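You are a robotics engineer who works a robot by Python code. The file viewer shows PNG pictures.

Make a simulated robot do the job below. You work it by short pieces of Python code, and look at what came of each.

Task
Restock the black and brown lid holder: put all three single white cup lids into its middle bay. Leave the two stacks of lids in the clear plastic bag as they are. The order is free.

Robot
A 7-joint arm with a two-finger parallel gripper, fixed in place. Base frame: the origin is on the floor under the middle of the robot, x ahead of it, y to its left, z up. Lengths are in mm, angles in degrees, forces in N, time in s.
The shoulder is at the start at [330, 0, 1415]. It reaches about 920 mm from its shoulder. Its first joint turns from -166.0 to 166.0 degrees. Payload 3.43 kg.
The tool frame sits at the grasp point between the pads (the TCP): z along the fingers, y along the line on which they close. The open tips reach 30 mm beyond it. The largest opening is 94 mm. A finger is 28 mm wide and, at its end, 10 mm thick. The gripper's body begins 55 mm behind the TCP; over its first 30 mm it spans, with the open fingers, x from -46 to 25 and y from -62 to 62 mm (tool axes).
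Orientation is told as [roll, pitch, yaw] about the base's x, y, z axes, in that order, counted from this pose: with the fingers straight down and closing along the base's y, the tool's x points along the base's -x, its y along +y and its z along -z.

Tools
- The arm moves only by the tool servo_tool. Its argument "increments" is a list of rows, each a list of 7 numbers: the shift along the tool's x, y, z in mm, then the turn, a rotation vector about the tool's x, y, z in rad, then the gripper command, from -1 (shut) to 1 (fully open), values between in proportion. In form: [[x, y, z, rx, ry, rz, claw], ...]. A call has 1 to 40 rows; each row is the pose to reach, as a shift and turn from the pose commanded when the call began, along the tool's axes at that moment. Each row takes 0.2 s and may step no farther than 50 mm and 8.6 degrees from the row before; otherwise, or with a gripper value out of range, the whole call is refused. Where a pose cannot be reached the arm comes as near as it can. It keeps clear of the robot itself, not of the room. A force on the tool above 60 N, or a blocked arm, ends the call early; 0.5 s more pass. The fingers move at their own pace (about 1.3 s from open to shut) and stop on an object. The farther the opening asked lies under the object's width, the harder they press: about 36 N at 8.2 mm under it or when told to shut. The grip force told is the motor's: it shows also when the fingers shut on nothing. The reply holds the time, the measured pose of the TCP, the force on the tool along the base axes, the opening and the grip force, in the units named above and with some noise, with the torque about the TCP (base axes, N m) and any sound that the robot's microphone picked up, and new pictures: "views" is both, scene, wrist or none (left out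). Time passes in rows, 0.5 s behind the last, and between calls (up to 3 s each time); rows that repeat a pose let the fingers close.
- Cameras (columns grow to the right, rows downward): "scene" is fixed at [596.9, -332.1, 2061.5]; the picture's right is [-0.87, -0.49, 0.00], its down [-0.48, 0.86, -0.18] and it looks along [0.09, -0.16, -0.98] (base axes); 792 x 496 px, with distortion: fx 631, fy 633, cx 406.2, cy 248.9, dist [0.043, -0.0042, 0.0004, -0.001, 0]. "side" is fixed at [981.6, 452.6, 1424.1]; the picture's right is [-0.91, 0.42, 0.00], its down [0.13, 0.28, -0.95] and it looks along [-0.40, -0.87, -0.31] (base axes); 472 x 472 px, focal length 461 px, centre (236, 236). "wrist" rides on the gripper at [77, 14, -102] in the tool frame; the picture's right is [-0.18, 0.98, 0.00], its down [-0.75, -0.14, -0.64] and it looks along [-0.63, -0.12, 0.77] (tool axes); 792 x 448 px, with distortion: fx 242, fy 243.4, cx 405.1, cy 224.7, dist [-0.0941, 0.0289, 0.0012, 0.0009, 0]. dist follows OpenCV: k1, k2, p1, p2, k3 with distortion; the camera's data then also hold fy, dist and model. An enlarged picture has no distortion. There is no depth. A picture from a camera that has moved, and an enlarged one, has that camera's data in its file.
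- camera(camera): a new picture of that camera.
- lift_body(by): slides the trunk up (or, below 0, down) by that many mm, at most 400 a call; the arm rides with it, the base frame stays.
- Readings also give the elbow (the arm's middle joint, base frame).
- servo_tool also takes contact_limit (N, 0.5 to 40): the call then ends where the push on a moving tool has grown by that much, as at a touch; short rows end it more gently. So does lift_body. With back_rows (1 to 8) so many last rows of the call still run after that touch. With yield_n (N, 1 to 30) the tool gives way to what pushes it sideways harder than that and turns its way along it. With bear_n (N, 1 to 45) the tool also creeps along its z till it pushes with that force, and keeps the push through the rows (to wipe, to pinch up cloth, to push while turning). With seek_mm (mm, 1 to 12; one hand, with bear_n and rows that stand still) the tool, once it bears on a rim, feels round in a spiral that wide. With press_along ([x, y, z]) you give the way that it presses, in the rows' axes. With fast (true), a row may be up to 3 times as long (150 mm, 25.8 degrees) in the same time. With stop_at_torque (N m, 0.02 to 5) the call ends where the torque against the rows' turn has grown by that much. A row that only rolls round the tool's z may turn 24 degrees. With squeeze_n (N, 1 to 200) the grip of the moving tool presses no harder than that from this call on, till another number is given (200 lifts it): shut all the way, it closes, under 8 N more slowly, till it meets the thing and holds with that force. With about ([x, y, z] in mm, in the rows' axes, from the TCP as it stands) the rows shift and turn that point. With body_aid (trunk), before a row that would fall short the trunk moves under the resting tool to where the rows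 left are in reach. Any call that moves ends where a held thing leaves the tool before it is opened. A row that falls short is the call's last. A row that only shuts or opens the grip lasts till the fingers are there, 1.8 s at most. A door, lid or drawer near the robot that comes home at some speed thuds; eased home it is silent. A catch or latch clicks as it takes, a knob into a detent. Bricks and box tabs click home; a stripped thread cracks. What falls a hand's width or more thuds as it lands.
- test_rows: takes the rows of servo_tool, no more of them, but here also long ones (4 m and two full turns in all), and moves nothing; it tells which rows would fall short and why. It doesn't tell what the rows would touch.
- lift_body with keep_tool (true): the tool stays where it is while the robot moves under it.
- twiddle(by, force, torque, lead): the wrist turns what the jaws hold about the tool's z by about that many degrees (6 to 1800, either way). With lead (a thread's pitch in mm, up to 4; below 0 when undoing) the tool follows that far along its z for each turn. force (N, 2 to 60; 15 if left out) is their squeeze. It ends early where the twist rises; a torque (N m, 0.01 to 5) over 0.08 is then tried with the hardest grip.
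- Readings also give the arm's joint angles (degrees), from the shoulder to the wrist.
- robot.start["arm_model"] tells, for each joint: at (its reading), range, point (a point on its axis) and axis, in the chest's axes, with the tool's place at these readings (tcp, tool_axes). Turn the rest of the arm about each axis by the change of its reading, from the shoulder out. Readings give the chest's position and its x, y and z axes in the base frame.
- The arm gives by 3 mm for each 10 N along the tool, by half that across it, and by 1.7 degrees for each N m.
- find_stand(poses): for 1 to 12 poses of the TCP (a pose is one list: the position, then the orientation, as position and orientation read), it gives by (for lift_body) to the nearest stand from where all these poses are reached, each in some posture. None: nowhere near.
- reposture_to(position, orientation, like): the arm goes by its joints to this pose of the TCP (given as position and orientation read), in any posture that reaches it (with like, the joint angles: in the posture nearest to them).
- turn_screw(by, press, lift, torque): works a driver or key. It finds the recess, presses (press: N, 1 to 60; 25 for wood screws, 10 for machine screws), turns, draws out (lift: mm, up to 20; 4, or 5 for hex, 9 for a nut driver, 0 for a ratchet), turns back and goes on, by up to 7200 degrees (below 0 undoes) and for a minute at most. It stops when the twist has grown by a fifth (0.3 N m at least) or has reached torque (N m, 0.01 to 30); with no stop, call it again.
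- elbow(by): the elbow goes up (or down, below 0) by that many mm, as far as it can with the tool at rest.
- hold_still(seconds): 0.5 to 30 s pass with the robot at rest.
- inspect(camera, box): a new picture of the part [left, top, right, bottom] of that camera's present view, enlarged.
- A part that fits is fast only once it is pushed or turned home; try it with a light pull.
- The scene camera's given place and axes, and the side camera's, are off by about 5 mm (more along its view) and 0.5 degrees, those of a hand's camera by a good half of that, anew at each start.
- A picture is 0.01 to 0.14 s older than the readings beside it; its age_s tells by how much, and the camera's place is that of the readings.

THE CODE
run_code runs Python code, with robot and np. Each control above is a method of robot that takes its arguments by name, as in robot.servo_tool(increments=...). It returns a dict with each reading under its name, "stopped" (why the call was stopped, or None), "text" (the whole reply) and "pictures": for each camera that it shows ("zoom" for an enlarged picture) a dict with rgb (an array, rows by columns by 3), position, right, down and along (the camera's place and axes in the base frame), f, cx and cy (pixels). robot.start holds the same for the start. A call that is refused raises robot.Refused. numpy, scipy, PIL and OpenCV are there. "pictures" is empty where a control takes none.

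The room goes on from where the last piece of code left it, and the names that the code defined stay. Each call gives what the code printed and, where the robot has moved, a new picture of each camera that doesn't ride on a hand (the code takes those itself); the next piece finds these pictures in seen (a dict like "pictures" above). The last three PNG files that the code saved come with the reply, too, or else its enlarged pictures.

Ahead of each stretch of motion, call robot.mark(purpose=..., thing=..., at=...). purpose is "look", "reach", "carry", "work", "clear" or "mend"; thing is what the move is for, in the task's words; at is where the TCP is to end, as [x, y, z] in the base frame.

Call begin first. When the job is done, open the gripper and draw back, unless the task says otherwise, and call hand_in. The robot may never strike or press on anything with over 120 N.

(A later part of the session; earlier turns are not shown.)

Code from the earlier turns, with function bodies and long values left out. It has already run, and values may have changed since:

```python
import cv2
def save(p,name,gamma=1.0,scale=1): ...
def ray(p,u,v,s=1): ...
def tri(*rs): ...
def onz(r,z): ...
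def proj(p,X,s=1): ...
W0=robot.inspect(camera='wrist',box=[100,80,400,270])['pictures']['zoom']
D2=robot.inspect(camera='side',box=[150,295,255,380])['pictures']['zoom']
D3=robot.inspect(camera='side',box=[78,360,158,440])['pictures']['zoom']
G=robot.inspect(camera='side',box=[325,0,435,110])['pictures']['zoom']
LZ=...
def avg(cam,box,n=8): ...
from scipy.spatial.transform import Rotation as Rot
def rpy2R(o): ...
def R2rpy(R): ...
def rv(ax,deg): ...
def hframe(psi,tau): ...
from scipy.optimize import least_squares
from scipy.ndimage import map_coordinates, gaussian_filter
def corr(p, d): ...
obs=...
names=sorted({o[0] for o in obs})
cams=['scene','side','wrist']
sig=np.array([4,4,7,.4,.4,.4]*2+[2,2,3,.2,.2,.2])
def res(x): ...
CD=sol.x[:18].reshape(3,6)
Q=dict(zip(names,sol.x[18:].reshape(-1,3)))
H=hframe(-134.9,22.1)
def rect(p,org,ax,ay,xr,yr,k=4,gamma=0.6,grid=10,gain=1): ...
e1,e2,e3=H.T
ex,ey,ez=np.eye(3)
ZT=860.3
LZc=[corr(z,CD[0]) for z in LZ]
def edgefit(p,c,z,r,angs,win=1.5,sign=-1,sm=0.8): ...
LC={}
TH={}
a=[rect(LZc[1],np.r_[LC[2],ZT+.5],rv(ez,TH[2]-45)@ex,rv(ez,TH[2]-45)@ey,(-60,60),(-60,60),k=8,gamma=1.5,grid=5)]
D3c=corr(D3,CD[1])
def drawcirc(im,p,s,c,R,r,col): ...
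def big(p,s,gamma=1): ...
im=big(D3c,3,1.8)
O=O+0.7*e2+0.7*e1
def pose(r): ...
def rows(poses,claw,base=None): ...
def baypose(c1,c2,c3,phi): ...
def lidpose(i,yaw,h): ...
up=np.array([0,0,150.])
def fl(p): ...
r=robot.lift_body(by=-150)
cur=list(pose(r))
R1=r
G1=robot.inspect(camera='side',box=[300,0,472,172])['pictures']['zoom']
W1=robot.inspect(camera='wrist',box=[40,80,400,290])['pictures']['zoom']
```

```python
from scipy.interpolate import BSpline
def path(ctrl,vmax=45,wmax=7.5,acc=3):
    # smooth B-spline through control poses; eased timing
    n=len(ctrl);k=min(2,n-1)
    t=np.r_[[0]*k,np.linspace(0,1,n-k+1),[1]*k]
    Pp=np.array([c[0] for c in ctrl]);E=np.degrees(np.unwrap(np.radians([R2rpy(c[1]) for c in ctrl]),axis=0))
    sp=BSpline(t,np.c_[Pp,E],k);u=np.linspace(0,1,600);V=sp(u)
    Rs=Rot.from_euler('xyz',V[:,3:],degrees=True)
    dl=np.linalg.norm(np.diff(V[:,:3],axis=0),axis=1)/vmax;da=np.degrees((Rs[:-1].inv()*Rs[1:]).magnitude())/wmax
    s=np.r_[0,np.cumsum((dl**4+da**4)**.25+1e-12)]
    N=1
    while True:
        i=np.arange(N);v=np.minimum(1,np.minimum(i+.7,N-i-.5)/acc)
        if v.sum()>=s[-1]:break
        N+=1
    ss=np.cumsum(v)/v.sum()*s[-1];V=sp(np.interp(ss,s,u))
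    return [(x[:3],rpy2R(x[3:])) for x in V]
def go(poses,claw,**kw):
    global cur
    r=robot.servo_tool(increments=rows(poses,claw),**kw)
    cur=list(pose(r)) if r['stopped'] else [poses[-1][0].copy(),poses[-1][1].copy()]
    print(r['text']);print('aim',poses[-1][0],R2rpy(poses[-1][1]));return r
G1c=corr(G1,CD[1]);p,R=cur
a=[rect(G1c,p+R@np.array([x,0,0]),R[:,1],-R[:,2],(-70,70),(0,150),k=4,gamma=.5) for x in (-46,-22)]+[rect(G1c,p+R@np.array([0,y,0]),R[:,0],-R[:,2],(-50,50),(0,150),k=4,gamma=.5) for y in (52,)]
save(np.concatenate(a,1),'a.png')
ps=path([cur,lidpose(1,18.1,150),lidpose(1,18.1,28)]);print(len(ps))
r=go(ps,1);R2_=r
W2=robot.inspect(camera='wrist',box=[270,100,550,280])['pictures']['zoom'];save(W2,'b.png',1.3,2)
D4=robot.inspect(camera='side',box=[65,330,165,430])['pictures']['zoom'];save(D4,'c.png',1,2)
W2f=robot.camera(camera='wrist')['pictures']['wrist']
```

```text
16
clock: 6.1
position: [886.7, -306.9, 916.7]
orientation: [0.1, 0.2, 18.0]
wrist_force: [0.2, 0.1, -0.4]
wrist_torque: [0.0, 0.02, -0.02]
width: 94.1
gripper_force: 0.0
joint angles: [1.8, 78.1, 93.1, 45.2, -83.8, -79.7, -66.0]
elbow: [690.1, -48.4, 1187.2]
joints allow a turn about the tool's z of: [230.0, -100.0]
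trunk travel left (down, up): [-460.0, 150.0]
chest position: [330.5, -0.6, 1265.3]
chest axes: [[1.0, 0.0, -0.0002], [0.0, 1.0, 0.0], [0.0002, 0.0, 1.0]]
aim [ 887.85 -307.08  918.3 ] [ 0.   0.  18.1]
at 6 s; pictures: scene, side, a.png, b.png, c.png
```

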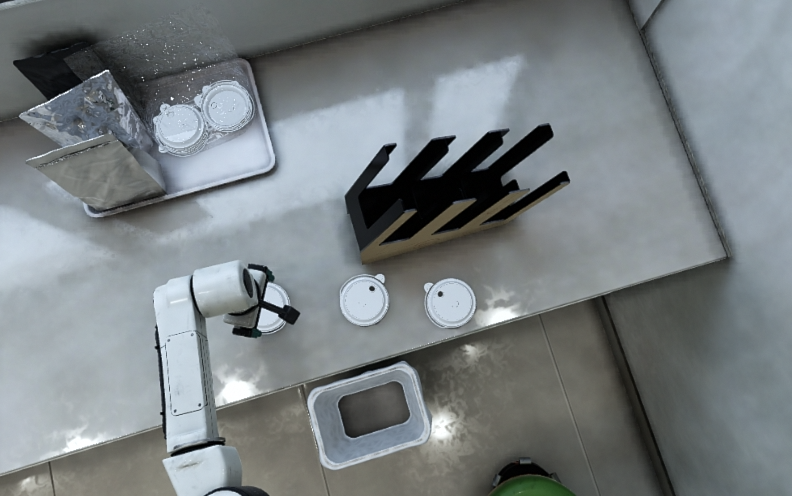

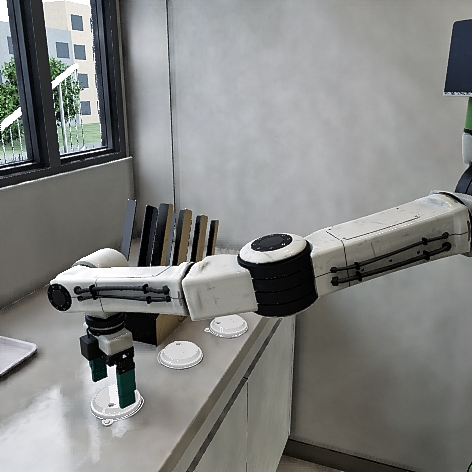

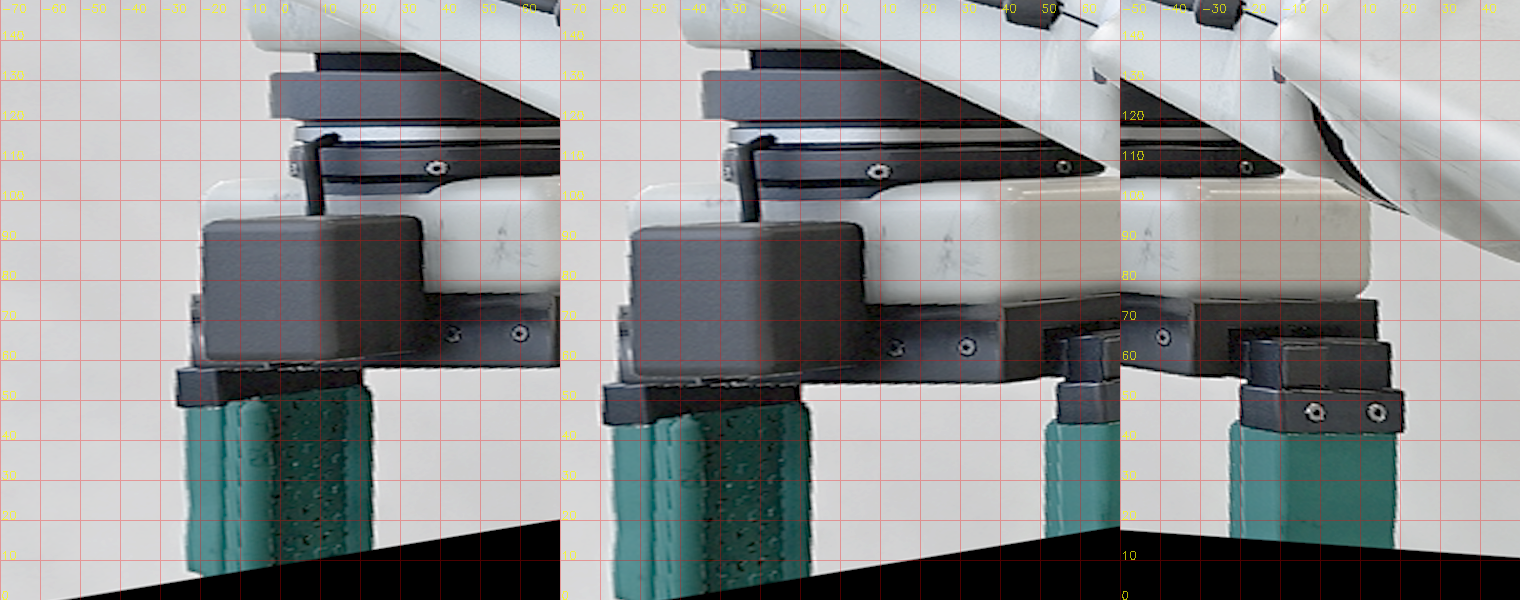

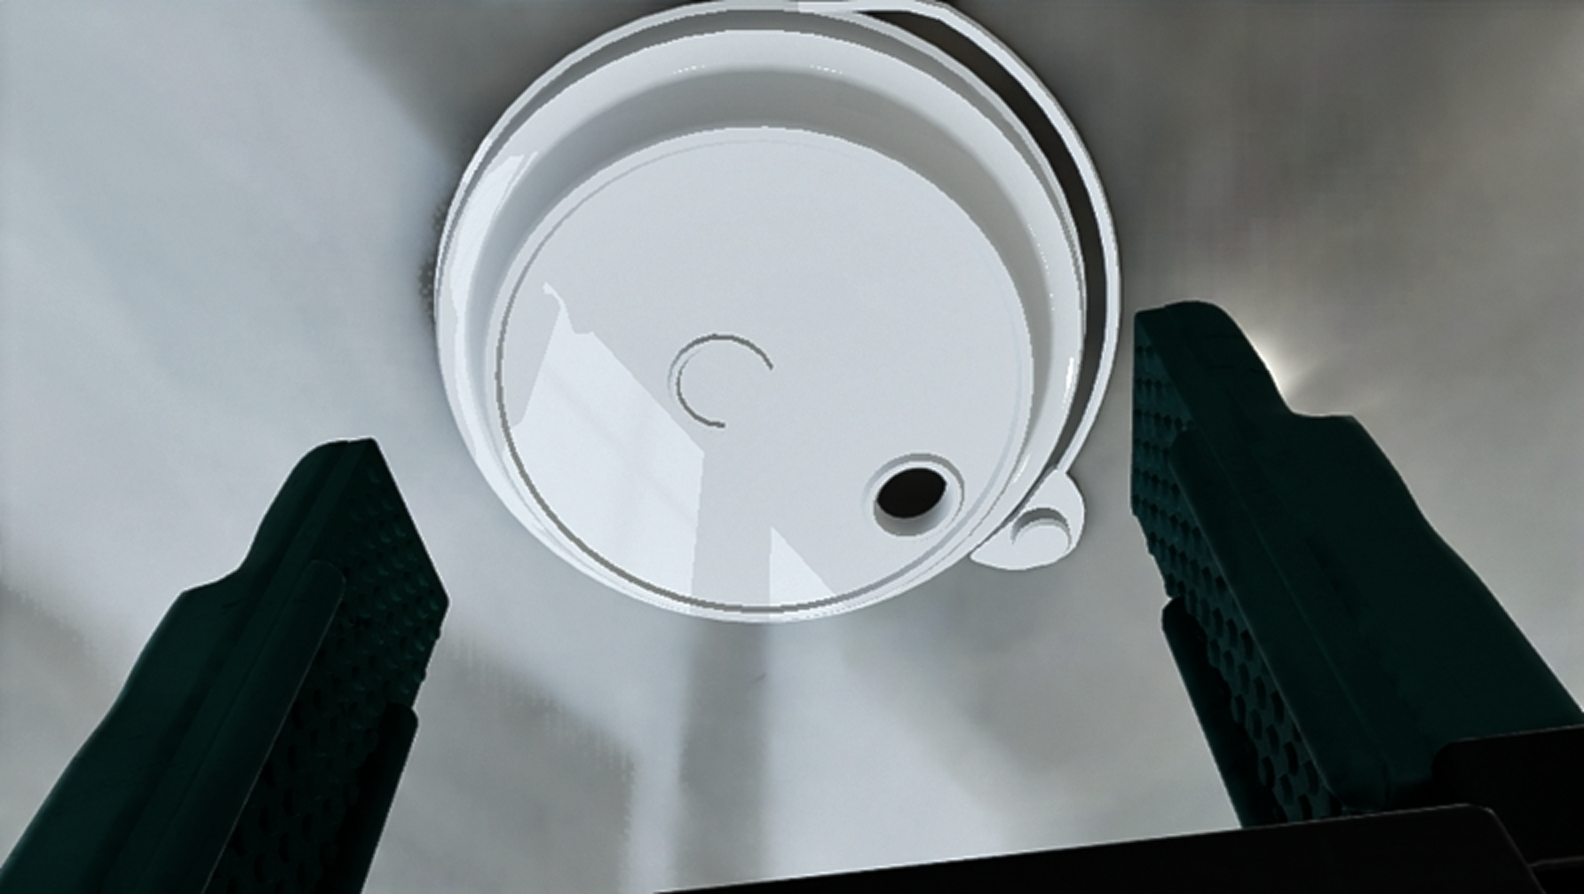

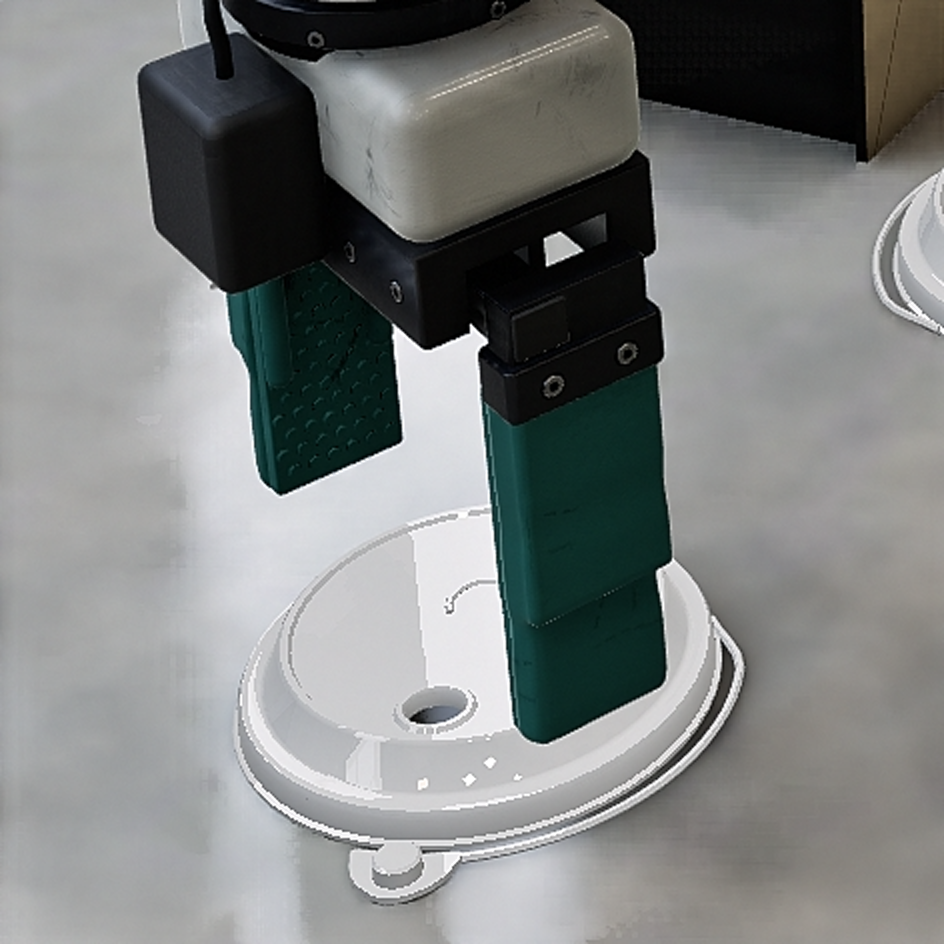

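```python
pS,RS=pose(robot.start);w=robot.start['pictures']['wrist']
CT_p=RS.T@(w['position']-pS);CT_R=RS.T@np.stack([w['right'],w['down'],w['along']],1)
print(CT_p)
def toolof(pic):
    C=np.stack([pic['right'],pic['down'],pic['along']],1);R=Rot.from_matrix(C@CT_R.T).as_matrix();return pic['position']-R@CT_p,R
for pic in (W0,W1,W2,W2f): p,R=toolof(pic);print(p,R2rpy(R))
print(robot.camera(camera='wrist')['text'])
obs+=[(n,'wrist',W1,uv,2,s) for n,uv,s in [('hole3',(898,326),1.5),('c3',(865,266),1.5),('hole2',(1090.5,487.5),1.5),('c2',(1140,484),1.5),('hole1',(1399,660),1.5),('c1',(1353,650),1.5),('fb',(1085,536),2),('fl',(568,292),2),('fk',(991,649),2),('bk',(955,749),3)]]
obs+=[('hole1','wrist',W2,(912.5,494.5),2,2.5),('c1','wrist',W2,(724,381),2,2.5),('hole1','side',D4,(435,705),2,2),('fb','side',D4,(866,163),2,3)]
fobs=[((1,-1),'wrist',W2,(374,438),2,1.5,W2),((-1,-1),'wrist',W2,(449,603),2,1.5,W2),((1,1),'wrist',W2,(1135,313),2,1.5,W2),((-1,1),'wrist',W2,(1131,510),2,2,W2),
((-1,-1),'side',D4,(280,494),2,2,W2),((1,-1),'side',D4,(402,441),2,2,W2),
((-1,-1),'side',G,(137,777),2,3,W0),((1,-1),'side',G,(271,777),2,3,W0),((-1,1),'side',G,(531,781),2,3,W0)]
def BA():
    global CD,Q,names
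    names=sorted({o[0] for o in obs})
    X0=np.array([tri(*[ray(o[2],*o[3],o[4]) for o in obs if o[0]==n])[0] for n in names])
    def res(x):
        r=list(x[:18]/sig)+list((x[18:21]-[13.5,47,30])/[1,.5,.5]);X=x[21:].reshape(-1,3)
        for n,c,p,uv,s,sg in obs:
            i=cams.index(c);r+=list((proj(corr(p,x[6*i:6*i+6]),X[names.index(n)],s)[0]-uv)/sg)
        for sgn,c,p,uv,s,sg,wp in fobs:
            i=cams.index(c);tp,tR=toolof(wp);r+=list((proj(corr(p,x[6*i:6*i+6]),tp+tR@(x[18:21]*[*sgn,1]),s)[0]-uv)/sg)
        return np.array(r)
    sol=least_squares(res,np.r_[np.zeros(18),13.5,47,30,X0.ravel()],loss='soft_l1')
    CD=sol.x[:18].reshape(3,6);print(CD,sol.x[18:21],np.sqrt(np.mean(sol.fun**2)),sol.fun[-2*len(fobs):])
    Q=dict(zip(names,sol.x[21:].reshape(-1,3)))
Qold=dict(Q);BA()
for n in names:print(n,Q[n],Q[n]-Qold[n])
```

```text
[ 76.52  13.57 -98.2 ]
[ 532.1  -85.5 1452.7] [-0.   0.  -0.1]
[ 533.14  -83.84 1305.45] [ 0.21  0.07 -0.25]
[ 886.5  -306.39  919.65] [ 0.26  0.29 17.78]
[ 886.5  -306.39  919.65] [ 0.26  0.29 17.78]
taken
[[ 6.04  3.83 -9.34  0.27  0.11  0.77]
 [-1.73 -5.43  2.64 -0.2   0.08 -0.13]
 [ 2.12 -2.72 -1.45  0.17 -0.08 -0.12]] [13.68 47.42 30.02] 0.6410930503824526 [-0.17  0.05  0.58  0.07  0.07  0.15 -0.02 -2.73 -0.84 -0.03  0.17 -0.99
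  1.55 -0.2  -0.06 -0.27 -1.01  0.45]
B0a [ 774.88 -602.63 1177.12] [-5.63  0.5   0.86]
B1a [ 720.78 -655.35 1146.78] [-5.84  0.72  0.76]
F0a [ 699.96 -526.88 1177.89] [-5.34  0.78  0.87]
F1a [ 645.72 -580.51 1146.59] [-5.51  0.99  0.73]
F1b [ 618.39 -607.95 1133.4 ] [-5.62  1.1   0.67]
F2a [ 577.9  -647.87 1107.59] [-5.76  1.24  0.57]
F2b [ 551.81 -674.35 1094.01] [-5.87  1.34  0.51]
F3a [ 511.56 -714.22 1069.81] [-6.02  1.48  0.4 ]
bb [ 836.68 -540.67  862.13] [-5.33  0.48  1.17]
bk [ 832.97 -546.27  977.89] [-5.33  0.52  1.14]
c1 [ 880.15 -312.09  877.63] [-4.42  0.44  1.72]
c2 [ 722.85 -399.99  877.19] [-4.75  0.88  1.14]
c3 [ 567.93 -483.15  876.19] [-5.07  1.38  0.75]
fb [ 761.37 -465.79  861.16] [-4.88  0.79  0.65]
fk [ 757.51 -470.9   979.59] [-5.21  0.79  2.71]
fl [ 553.46 -673.04  859.52] [-6.04  0.84 -0.06]
hole1 [ 895.01 -283.11  877.96] [-4.47  0.03  1.42]
hole2 [ 719.85 -432.77  877.76] [-4.87  0.84  1.07]
hole3 [ 601.11 -485.76  877.6 ] [-4.98  1.36  0.88]
at 6 s; pictures: none, as the robot has not moved
```

```python
for pic,r in ((W0,robot.start),(W1,R1),(W2,R2_)):
    p,R=pose(r);C=np.stack([pic['right'],pic['down'],pic['along']],1)
    print(R.T@(pic['position']-p),np.round(R.T@C,4).T.tolist())
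am=robot.start['arm_model']
def FK(r):
    q=np.array(r['joint angles'])-am['at'];T=np.eye(4)
    for a,pt,d in zip(am['axis'],am['point'],q):
        M=np.eye(4);M[:3,:3]=rv(a,d);M[:3,3]=pt-M[:3,:3]@pt;T=T@M
    Cx=np.array(r['chest axes']).T
    return r['chest position']+Cx@(T[:3,:3]@am['tcp']+T[:3,3]),R2rpy(Cx@T[:3,:3]@np.array(am['tool_axes']).T)
for r in (robot.start,R1,R2_):print(FK(r),r['position'],r['orientation'])
```

```text
[ 76.52  13.57 -98.2 ] [[-0.181, 0.9835, 0.0023], [-0.7536, -0.1371, -0.6428], [-0.6319, -0.118, 0.766]]
[  76.33   14.47 -101.3 ] [[-0.1836, 0.983, -0.0011], [-0.754, -0.1415, -0.6414], [-0.6305, -0.1169, 0.7673]]
[  76.36   14.15 -101.31] [[-0.1847, 0.9827, -0.0001], [-0.7541, -0.1418, -0.6413], [-0.6302, -0.1184, 0.7673]]
(array([ 531.15,  -84.59, 1452.61]), array([-0.04, -0.05, -0.07])) [532.1, -85.5, 1452.7] [0.0, 0.0, -0.1]
(array([ 531.84,  -84.32, 1302.52]), array([-0.02, -0.  , -0.04])) [533.1, -84.9, 1302.5] [0.0, 0.0, -0.1]
(array([ 886.65, -307.12,  918.02]), array([ 0.15,  0.24, 18.12])) [886.7, -306.9, 916.7] [0.1, 0.2, 18.0]
at 6 s; pictures: none, as the robot has not moved
```

```python
CT_p=np.array([76.35,14.3,-101.3]);CT_R=Rot.from_matrix(np.array([[-0.1841,0.9829,-0.0006],[-0.754,-0.1416,-0.6414],[-0.6304,-0.1176,0.7673]]).T).as_matrix()
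W0['position']=pS+RS@CT_p;W0['right'],W0['down'],W0['along']=(RS@CT_R).T
BA()
for n in names:print(n,Q[n],Q[n]-Qold[n])
LZc=[corr(z,CD[0]) for z in LZ]
ZT=np.mean([Q['c%d'%i][2] for i in (1,2,3)])-15.6;print(ZT)
for i in (1,2,3):
    h,c=Q['hole%d'%i],Q['c%d'%i];d=(h-c)[:2];th=np.degrees(np.arctan2(d[1],d[0]));c0=c[:2]+d/np.linalg.norm(d)*6.4
    x,e=edgefit(LZc[i-1],c0,ZT+.5,46.8,th+np.arange(135,340,4))
    LC[i]=x[:2];TH[i]=th;print(i,c0,x,e,th)
W2b=robot.inspect(camera='wrist',box=[270,80,550,240])['pictures']['zoom']
def lidview(Wp,h,name=None):
    tp,tR=toolof(Wp);yaw=R2rpy(tR)[2];Rz=rv(ez,yaw)
    return rect(corr(Wp,CD[2]),np.r_[tp[:2],ZT+h],Rz@ex,Rz@ey,(-55,55),(-55,55),k=8,gamma=1.5,grid=5)
save(np.concatenate([lidview(W2b,.5),lidview(W2b,16.3)],1),'a.png')
W2c=corr(W2b,CD[2])
print('flange',edgefit(W2c,LC[1],ZT+.7,47,18+np.arange(75,285,4),win=1.2))
print('tcp',toolof(W2b)[0])
```

```text
[[ 3.83  2.31 -8.99  0.22  0.24  0.77]
 [-1.8  -4.21  0.59 -0.17  0.07 -0.22]
 [ 1.35 -4.48  0.64  0.13 -0.1  -0.26]] [13.66 47.52 29.98] 0.6738331426767225 [-0.14  0.58  0.58  0.19 -0.07 -0.33  0.07 -3.36 -0.55  0.1   0.04 -0.62
  1.77 -0.28 -0.04 -0.26 -1.07  0.4 ]
B0a [ 775.54 -603.54 1175.94] [-4.96 -0.41 -0.31]
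B1a [ 721.35 -656.35 1145.61] [-5.27 -0.27 -0.42]
F0a [ 700.57 -527.68 1176.88] [-4.73 -0.02 -0.15]
F1a [ 646.2  -581.37 1145.6 ] [-5.04  0.13 -0.26]
F1b [ 618.8  -608.85 1132.42] [-5.21  0.2  -0.3 ]
F2a [ 578.2  -648.82 1106.62] [-5.47  0.29 -0.4 ]
F2b [ 552.04 -675.34 1093.05] [-5.64  0.34 -0.45]
F3a [ 511.66 -715.28 1068.86] [-5.92  0.41 -0.55]
bb [ 836.89 -541.82  859.66] [-5.12 -0.67 -1.3 ]
bk [ 833.4  -547.35  975.9 ] [-4.89 -0.56 -0.84]
c1 [ 880.5  -312.95  874.91] [-4.07 -0.43 -1.  ]
c2 [ 722.91 -400.8   875.11] [-4.69  0.07 -0.94]
c3 [ 567.75 -483.95  874.59] [-5.24  0.57 -0.84]
fb [ 761.48 -466.77  858.93] [-4.77 -0.19 -1.58]
fk [ 757.79 -471.84  977.63] [-4.92 -0.15  0.75]
fl [ 553.46 -673.99  858.15] [-6.04 -0.11 -1.44]
hole1 [ 895.41 -283.87  875.22] [-4.06 -0.73 -1.32]
hole2 [ 719.83 -433.66  875.6 ] [-4.9  -0.05 -1.1 ]
hole3 [ 600.86 -486.66  875.79] [-5.23  0.45 -0.93]
859.2721671426359
1 [ 883.42 -307.26] [ 883.66 -307.63   47.  ] 0.0718178793559332 62.83920552168841
2 [ 722.31 -407.17] [ 722.56 -407.21   47.05] 0.02015641681445146 -95.34285691811962
3 [ 574.13 -484.48] [ 574.32 -484.19   47.06] 0.03839200508538809 -4.680928222018476
flange (array([ 883.91, -307.78,   47.11]), np.float64(0.07173776105770457))
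tcp [ 886.74 -307.15  916.7 ]
at 6 s; pictures: a.png
```

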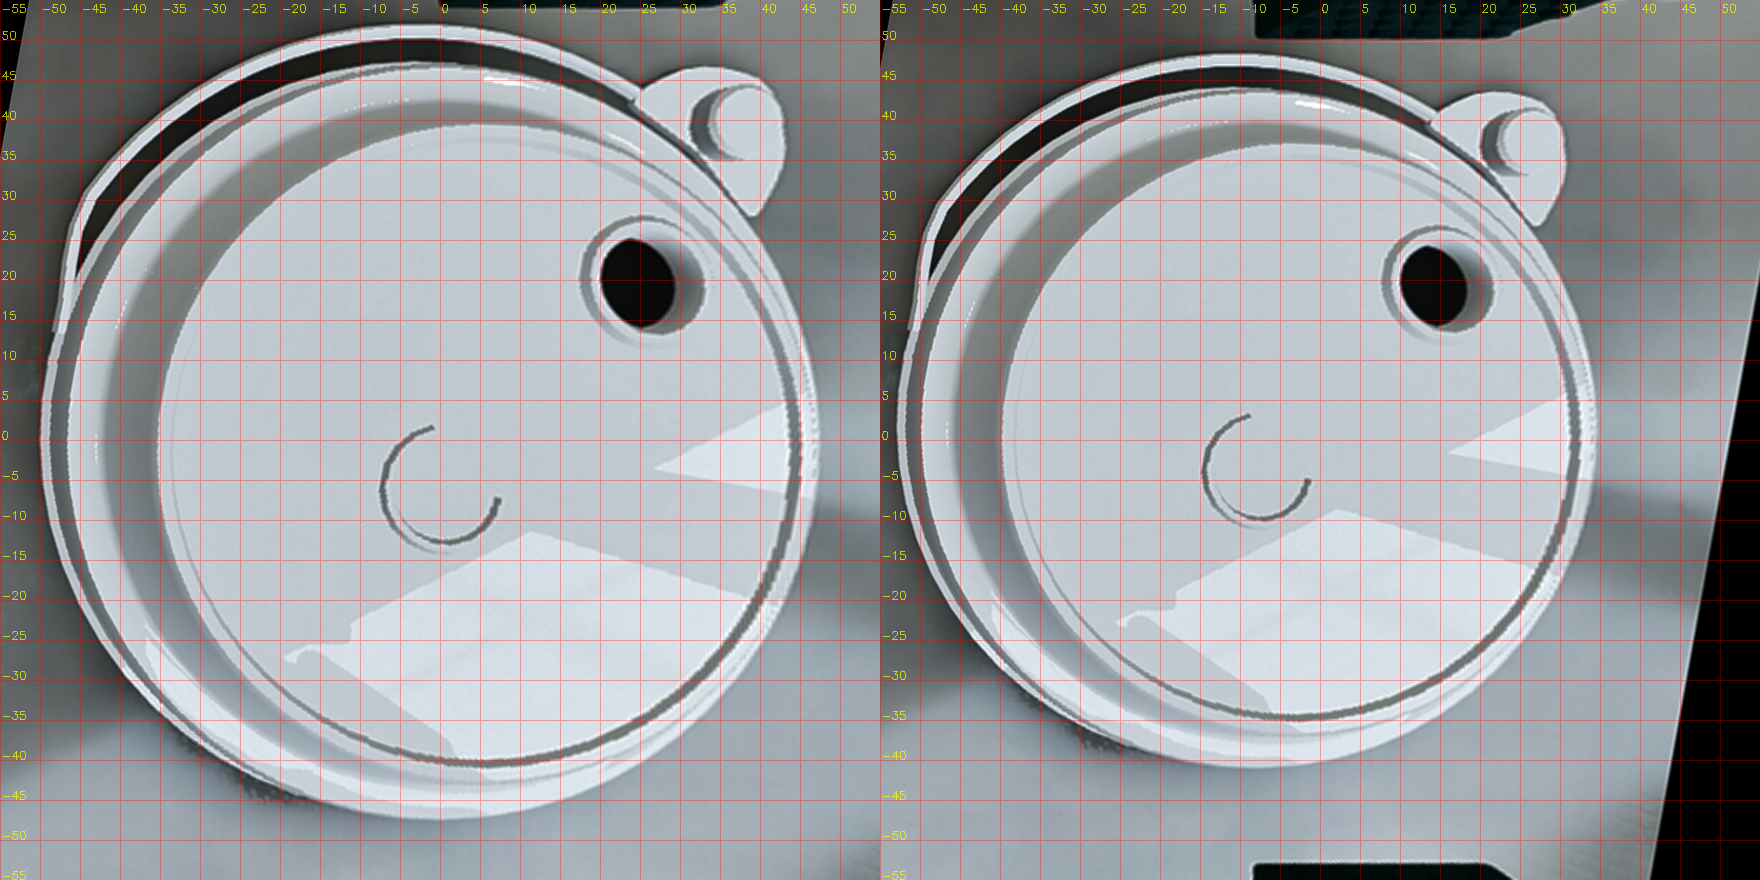

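```python
off=cur[0]-toolof(W2b)[0];print(off)
tgt=np.array([883.8,-307.7,ZT+32.0])+off;Rg=rpy2R([0,0,18.0])
robot.mark(purpose='reach',thing='single white cup lid',at=fl(tgt))
ps=path([cur,(tgt+[0,0,14],Rg),(tgt,Rg)],vmax=5,acc=1.5);print(len(ps))
r=go(ps,1,contact_limit=4)
W3=robot.inspect(camera='wrist',box=[270,100,550,280])['pictures']['zoom'];save(W3,'a.png',1.,2)
D5=robot.inspect(camera='side',box=[78,360,158,440])['pictures']['zoom'];save(D5,'b.png',1,2)
print(toolof(W3)[0])
```

```text
[1.11 0.07 1.6 ]
7
clock: 8.1
position: [884.7, -307.4, 897.3]
orientation: [0.0, 0.3, 18.1]
wrist_force: [0.3, -0.1, 0.8]
wrist_torque: [-0.01, 0.05, -0.01]
width: 94.1
gripper_force: 0.1
joint angles: [2.3, 76.1, 92.9, 43.8, -82.5, -78.3, -65.3]
elbow: [688.7, -51.8, 1174.3]
joints allow a turn about the tool's z of: [230.0, -100.0]
trunk travel left (down, up): [-461.0, 149.0]
chest position: [330.5, -0.5, 1265.3]
chest axes: [[1.0, 0.0, -0.0003], [0.0, 1.0, 0.0], [0.0003, 0.0, 1.0]]
stopped in row 7: the force on the tool changed by as much as was asked; the commanded pose now lies on the row's line, as far along as the tool got
aim [ 884.91 -307.63  892.87] [ 0.  0. 18.]
[ 885.61 -307.29  896.62]
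at 8 s; pictures: scene, side, a.png, b.png
```

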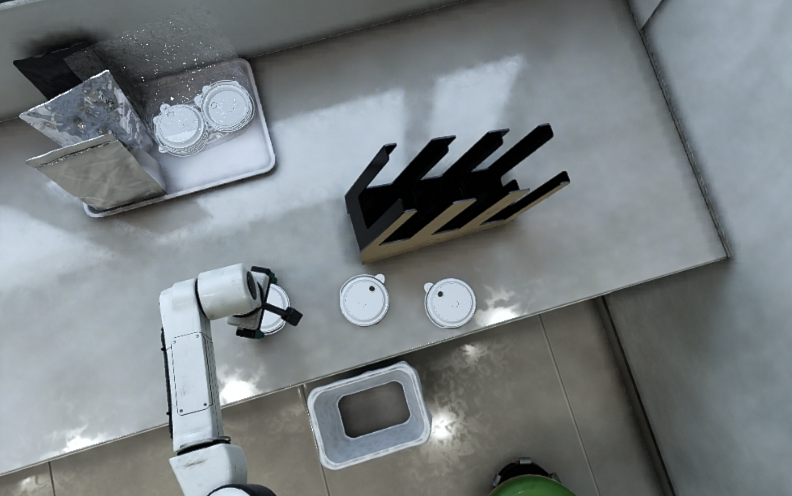

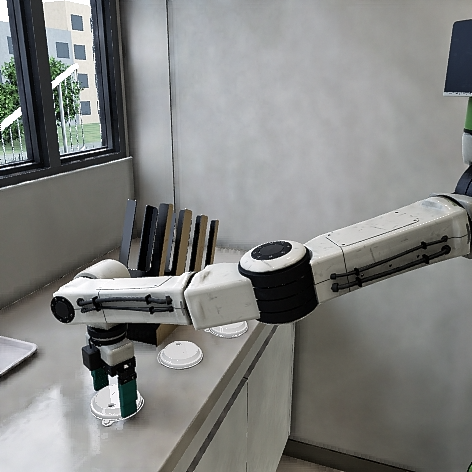

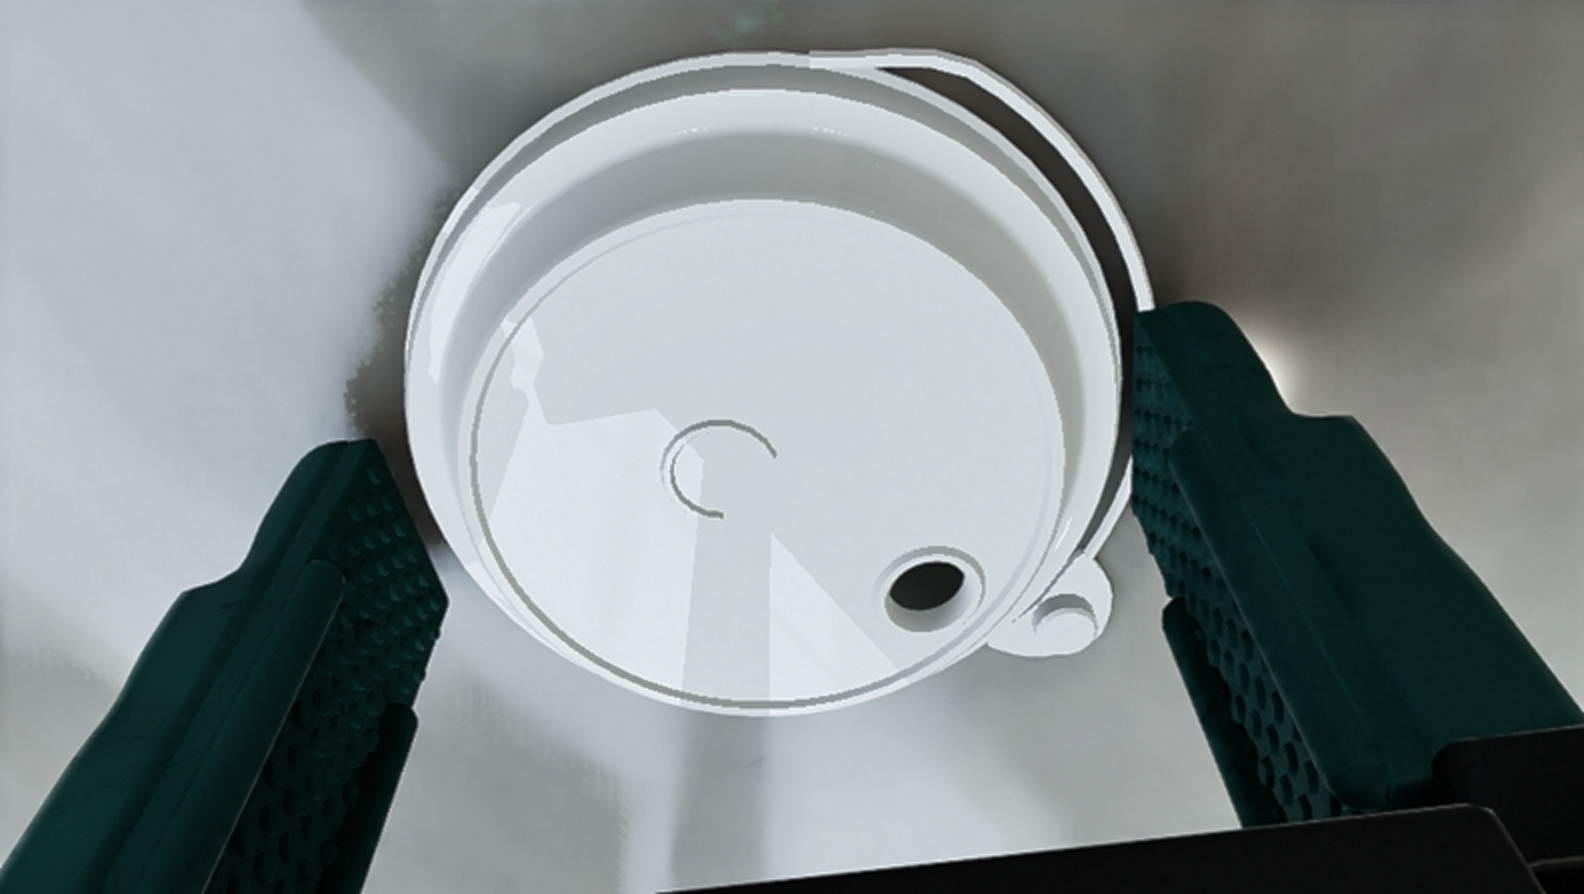

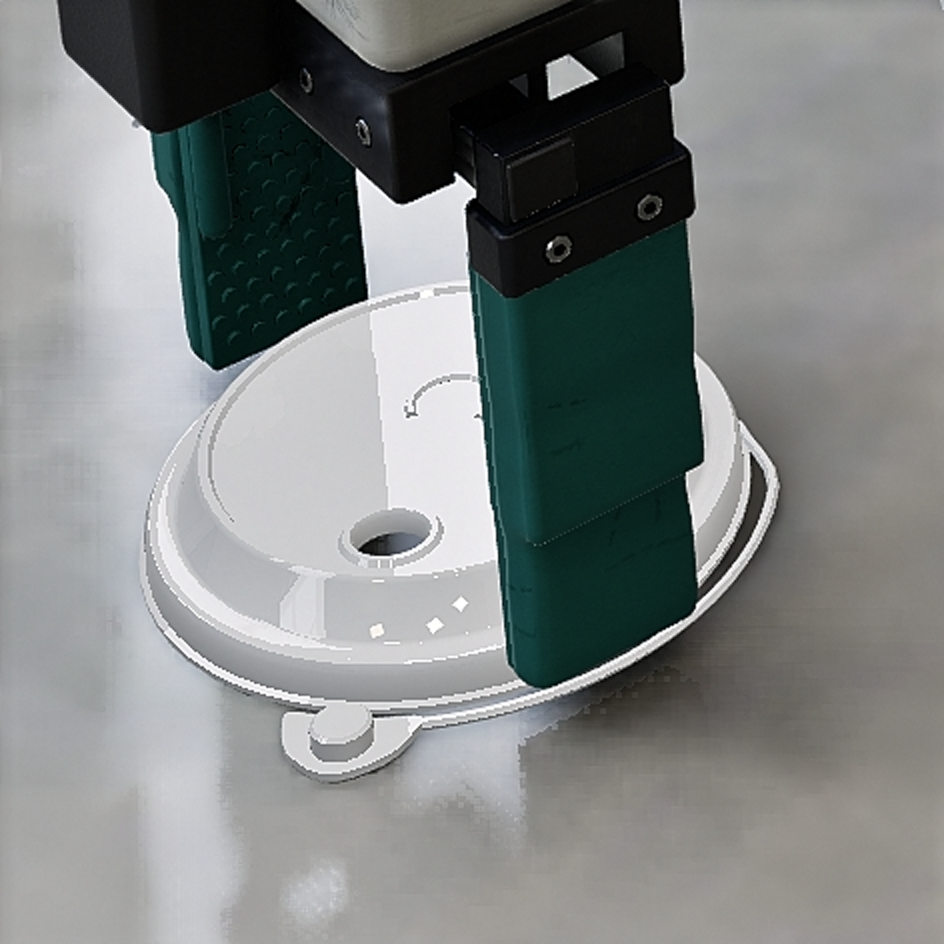

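```python
save(np.concatenate([lidview(W3,.5),lidview(W3,7.3)],1),'a.png')
for _ in range(3):
    w=robot.camera(camera='wrist')['pictures']['wrist'];p,R=toolof(w);print(p,R2rpy(R))
D5b=robot.inspect(camera='side',box=[78,360,158,440])['pictures']['zoom']
save(np.concatenate([big(D3,3,2.5)[380:1220,180:1200],big(D5b,3,2.5)[380:1220,180:1200]],1),'b.png')
S5=robot.inspect(camera='scene',box=[265-66,308-41,265+66,308+41])['pictures']['zoom']
save(np.concatenate([big(LZ[0],2,1)[:,400:1300],big(S5,2,.8)[:,400:1300]],1),'c.png')
W3c=corr(W3,CD[2]);D5c=corr(D5,CD[1])
print(tri(ray(W3c,928.5,588.5,2),ray(D5c,392,532,2)),Q['hole1'])
```

```text
[ 885.61 -307.29  896.62] [-0.09  0.16 18.03]
[ 885.61 -307.29  896.62] [-0.09  0.16 18.03]
[ 885.61 -307.29  896.62] [-0.09  0.16 18.03]
(array([ 895.3 , -283.57,  874.65]), [0.10490321570523377, 0.10490321570508986]) [ 895.41 -283.87  875.22]
at 8 s; pictures: a.png, c.png
```

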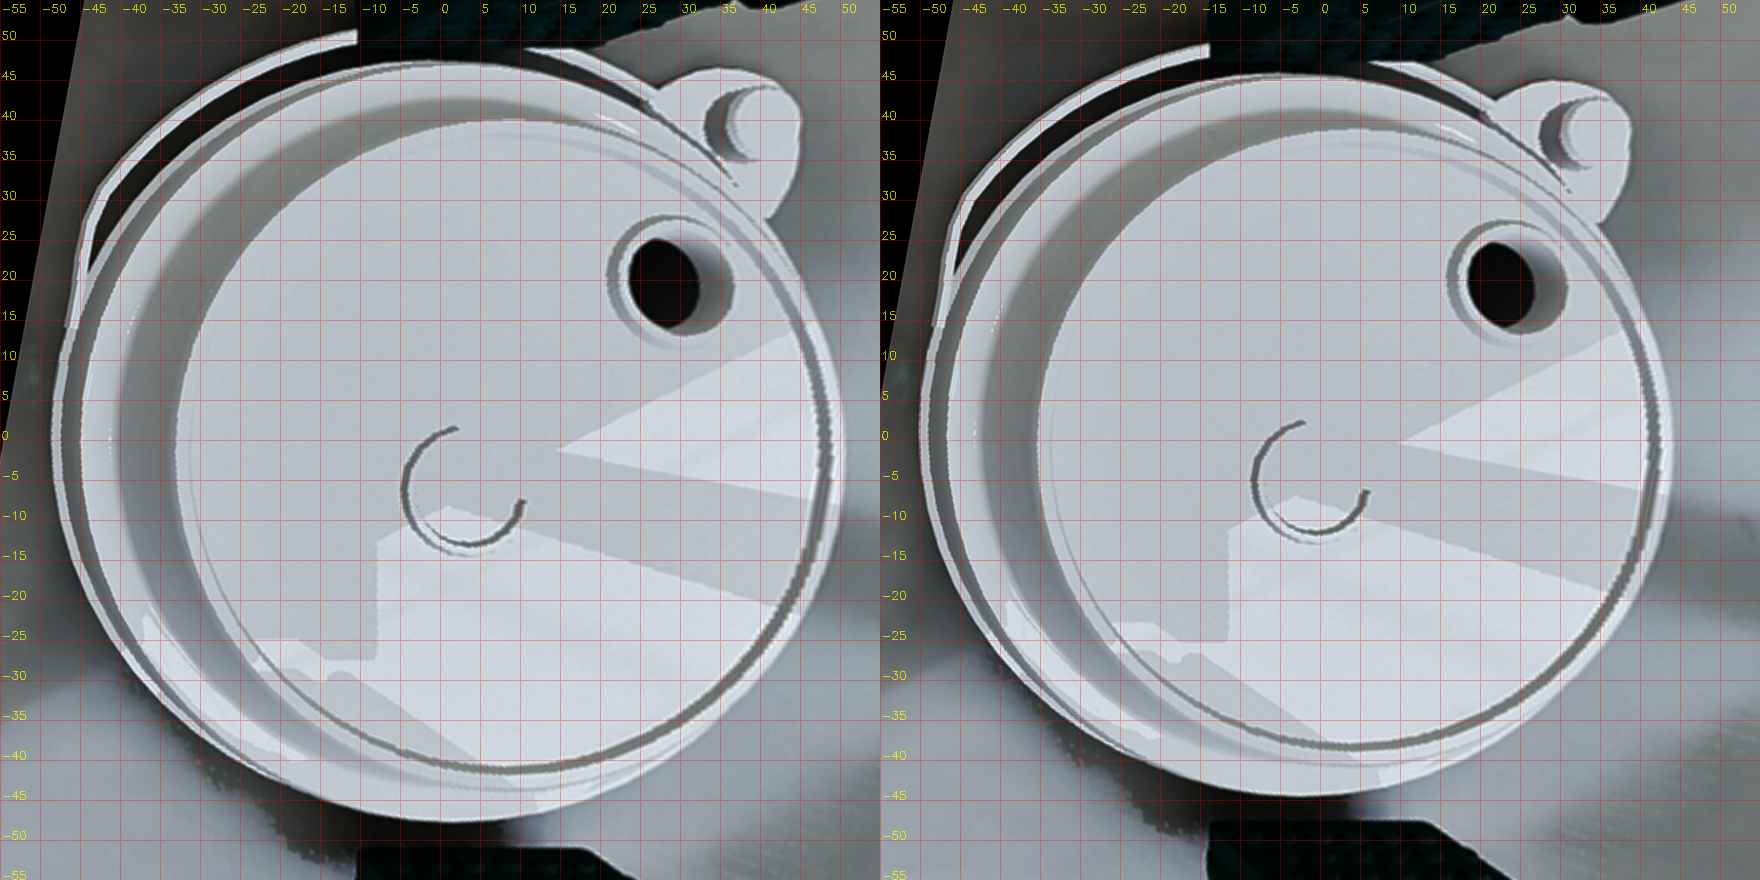

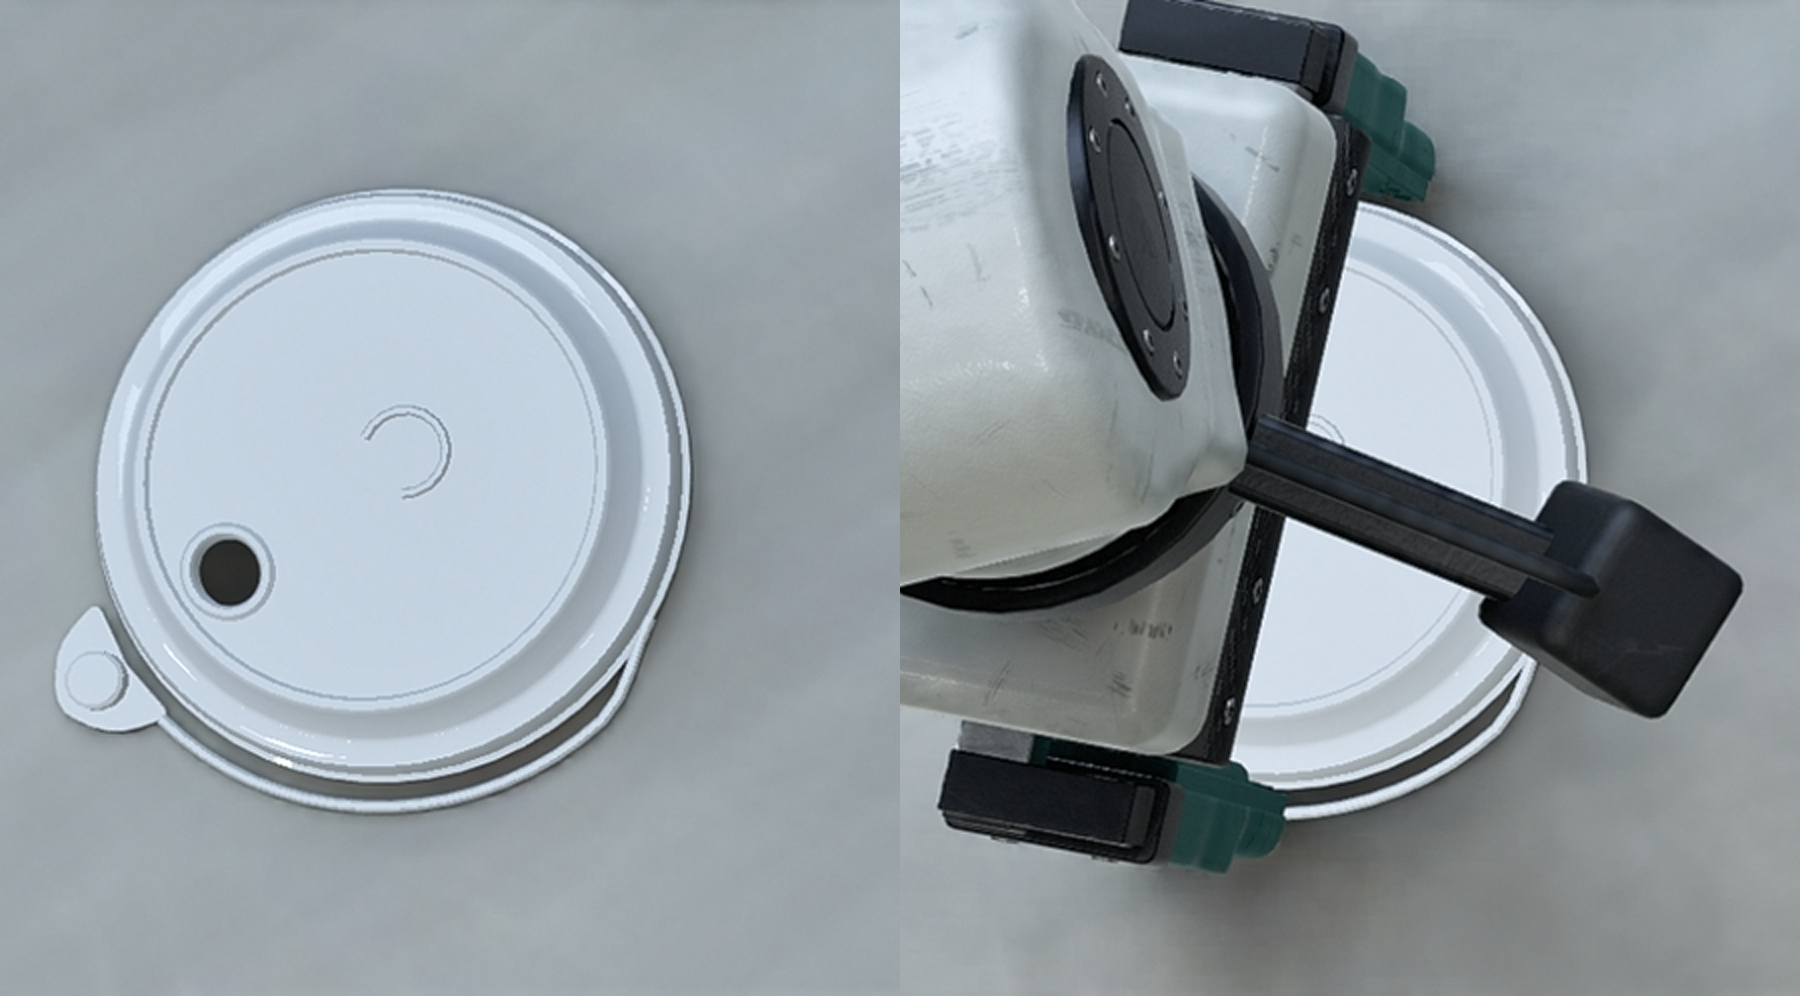

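```python
r=go([tuple(cur)],-1,squeeze_n=6)
W4=robot.inspect(camera='wrist',box=[270,100,550,280])['pictures']['zoom'];save(W4,'a.png',1.,2)
D6=robot.inspect(camera='side',box=[78,360,158,440])['pictures']['zoom'];save(D6,'d.png',1,2)
print(toolof(W4)[0])
```

```text
clock: 10.8
position: [885.7, -306.6, 897.6]
orientation: [0.2, 0.0, 18.0]
wrist_force: [1.6, 0.3, 3.9]
mean force: [-0.04, 0.26, 1.3]
wrist_torque: [-0.04, 0.02, -0.04]
width: 75.7
gripper_force: 6.0
joint angles: [2.3, 76.2, 92.8, 44.0, -82.3, -78.4, -65.5]
elbow: [688.7, -51.8, 1174.3]
joints allow a turn about the tool's z of: [230.0, -100.0]
trunk travel left (down, up): [-461.0, 149.0]
chest position: [330.4, -0.5, 1265.4]
chest axes: [[1.0, 0.0, -0.0001], [0.0, 1.0, 0.0], [0.0001, 0.0, 1.0]]
aim [ 884.7 -307.4  897.3] [ 0.   0.3 18.1]
[ 885.12 -305.8   897.18]
at 11 s; pictures: scene, side, a.png, d.png
```

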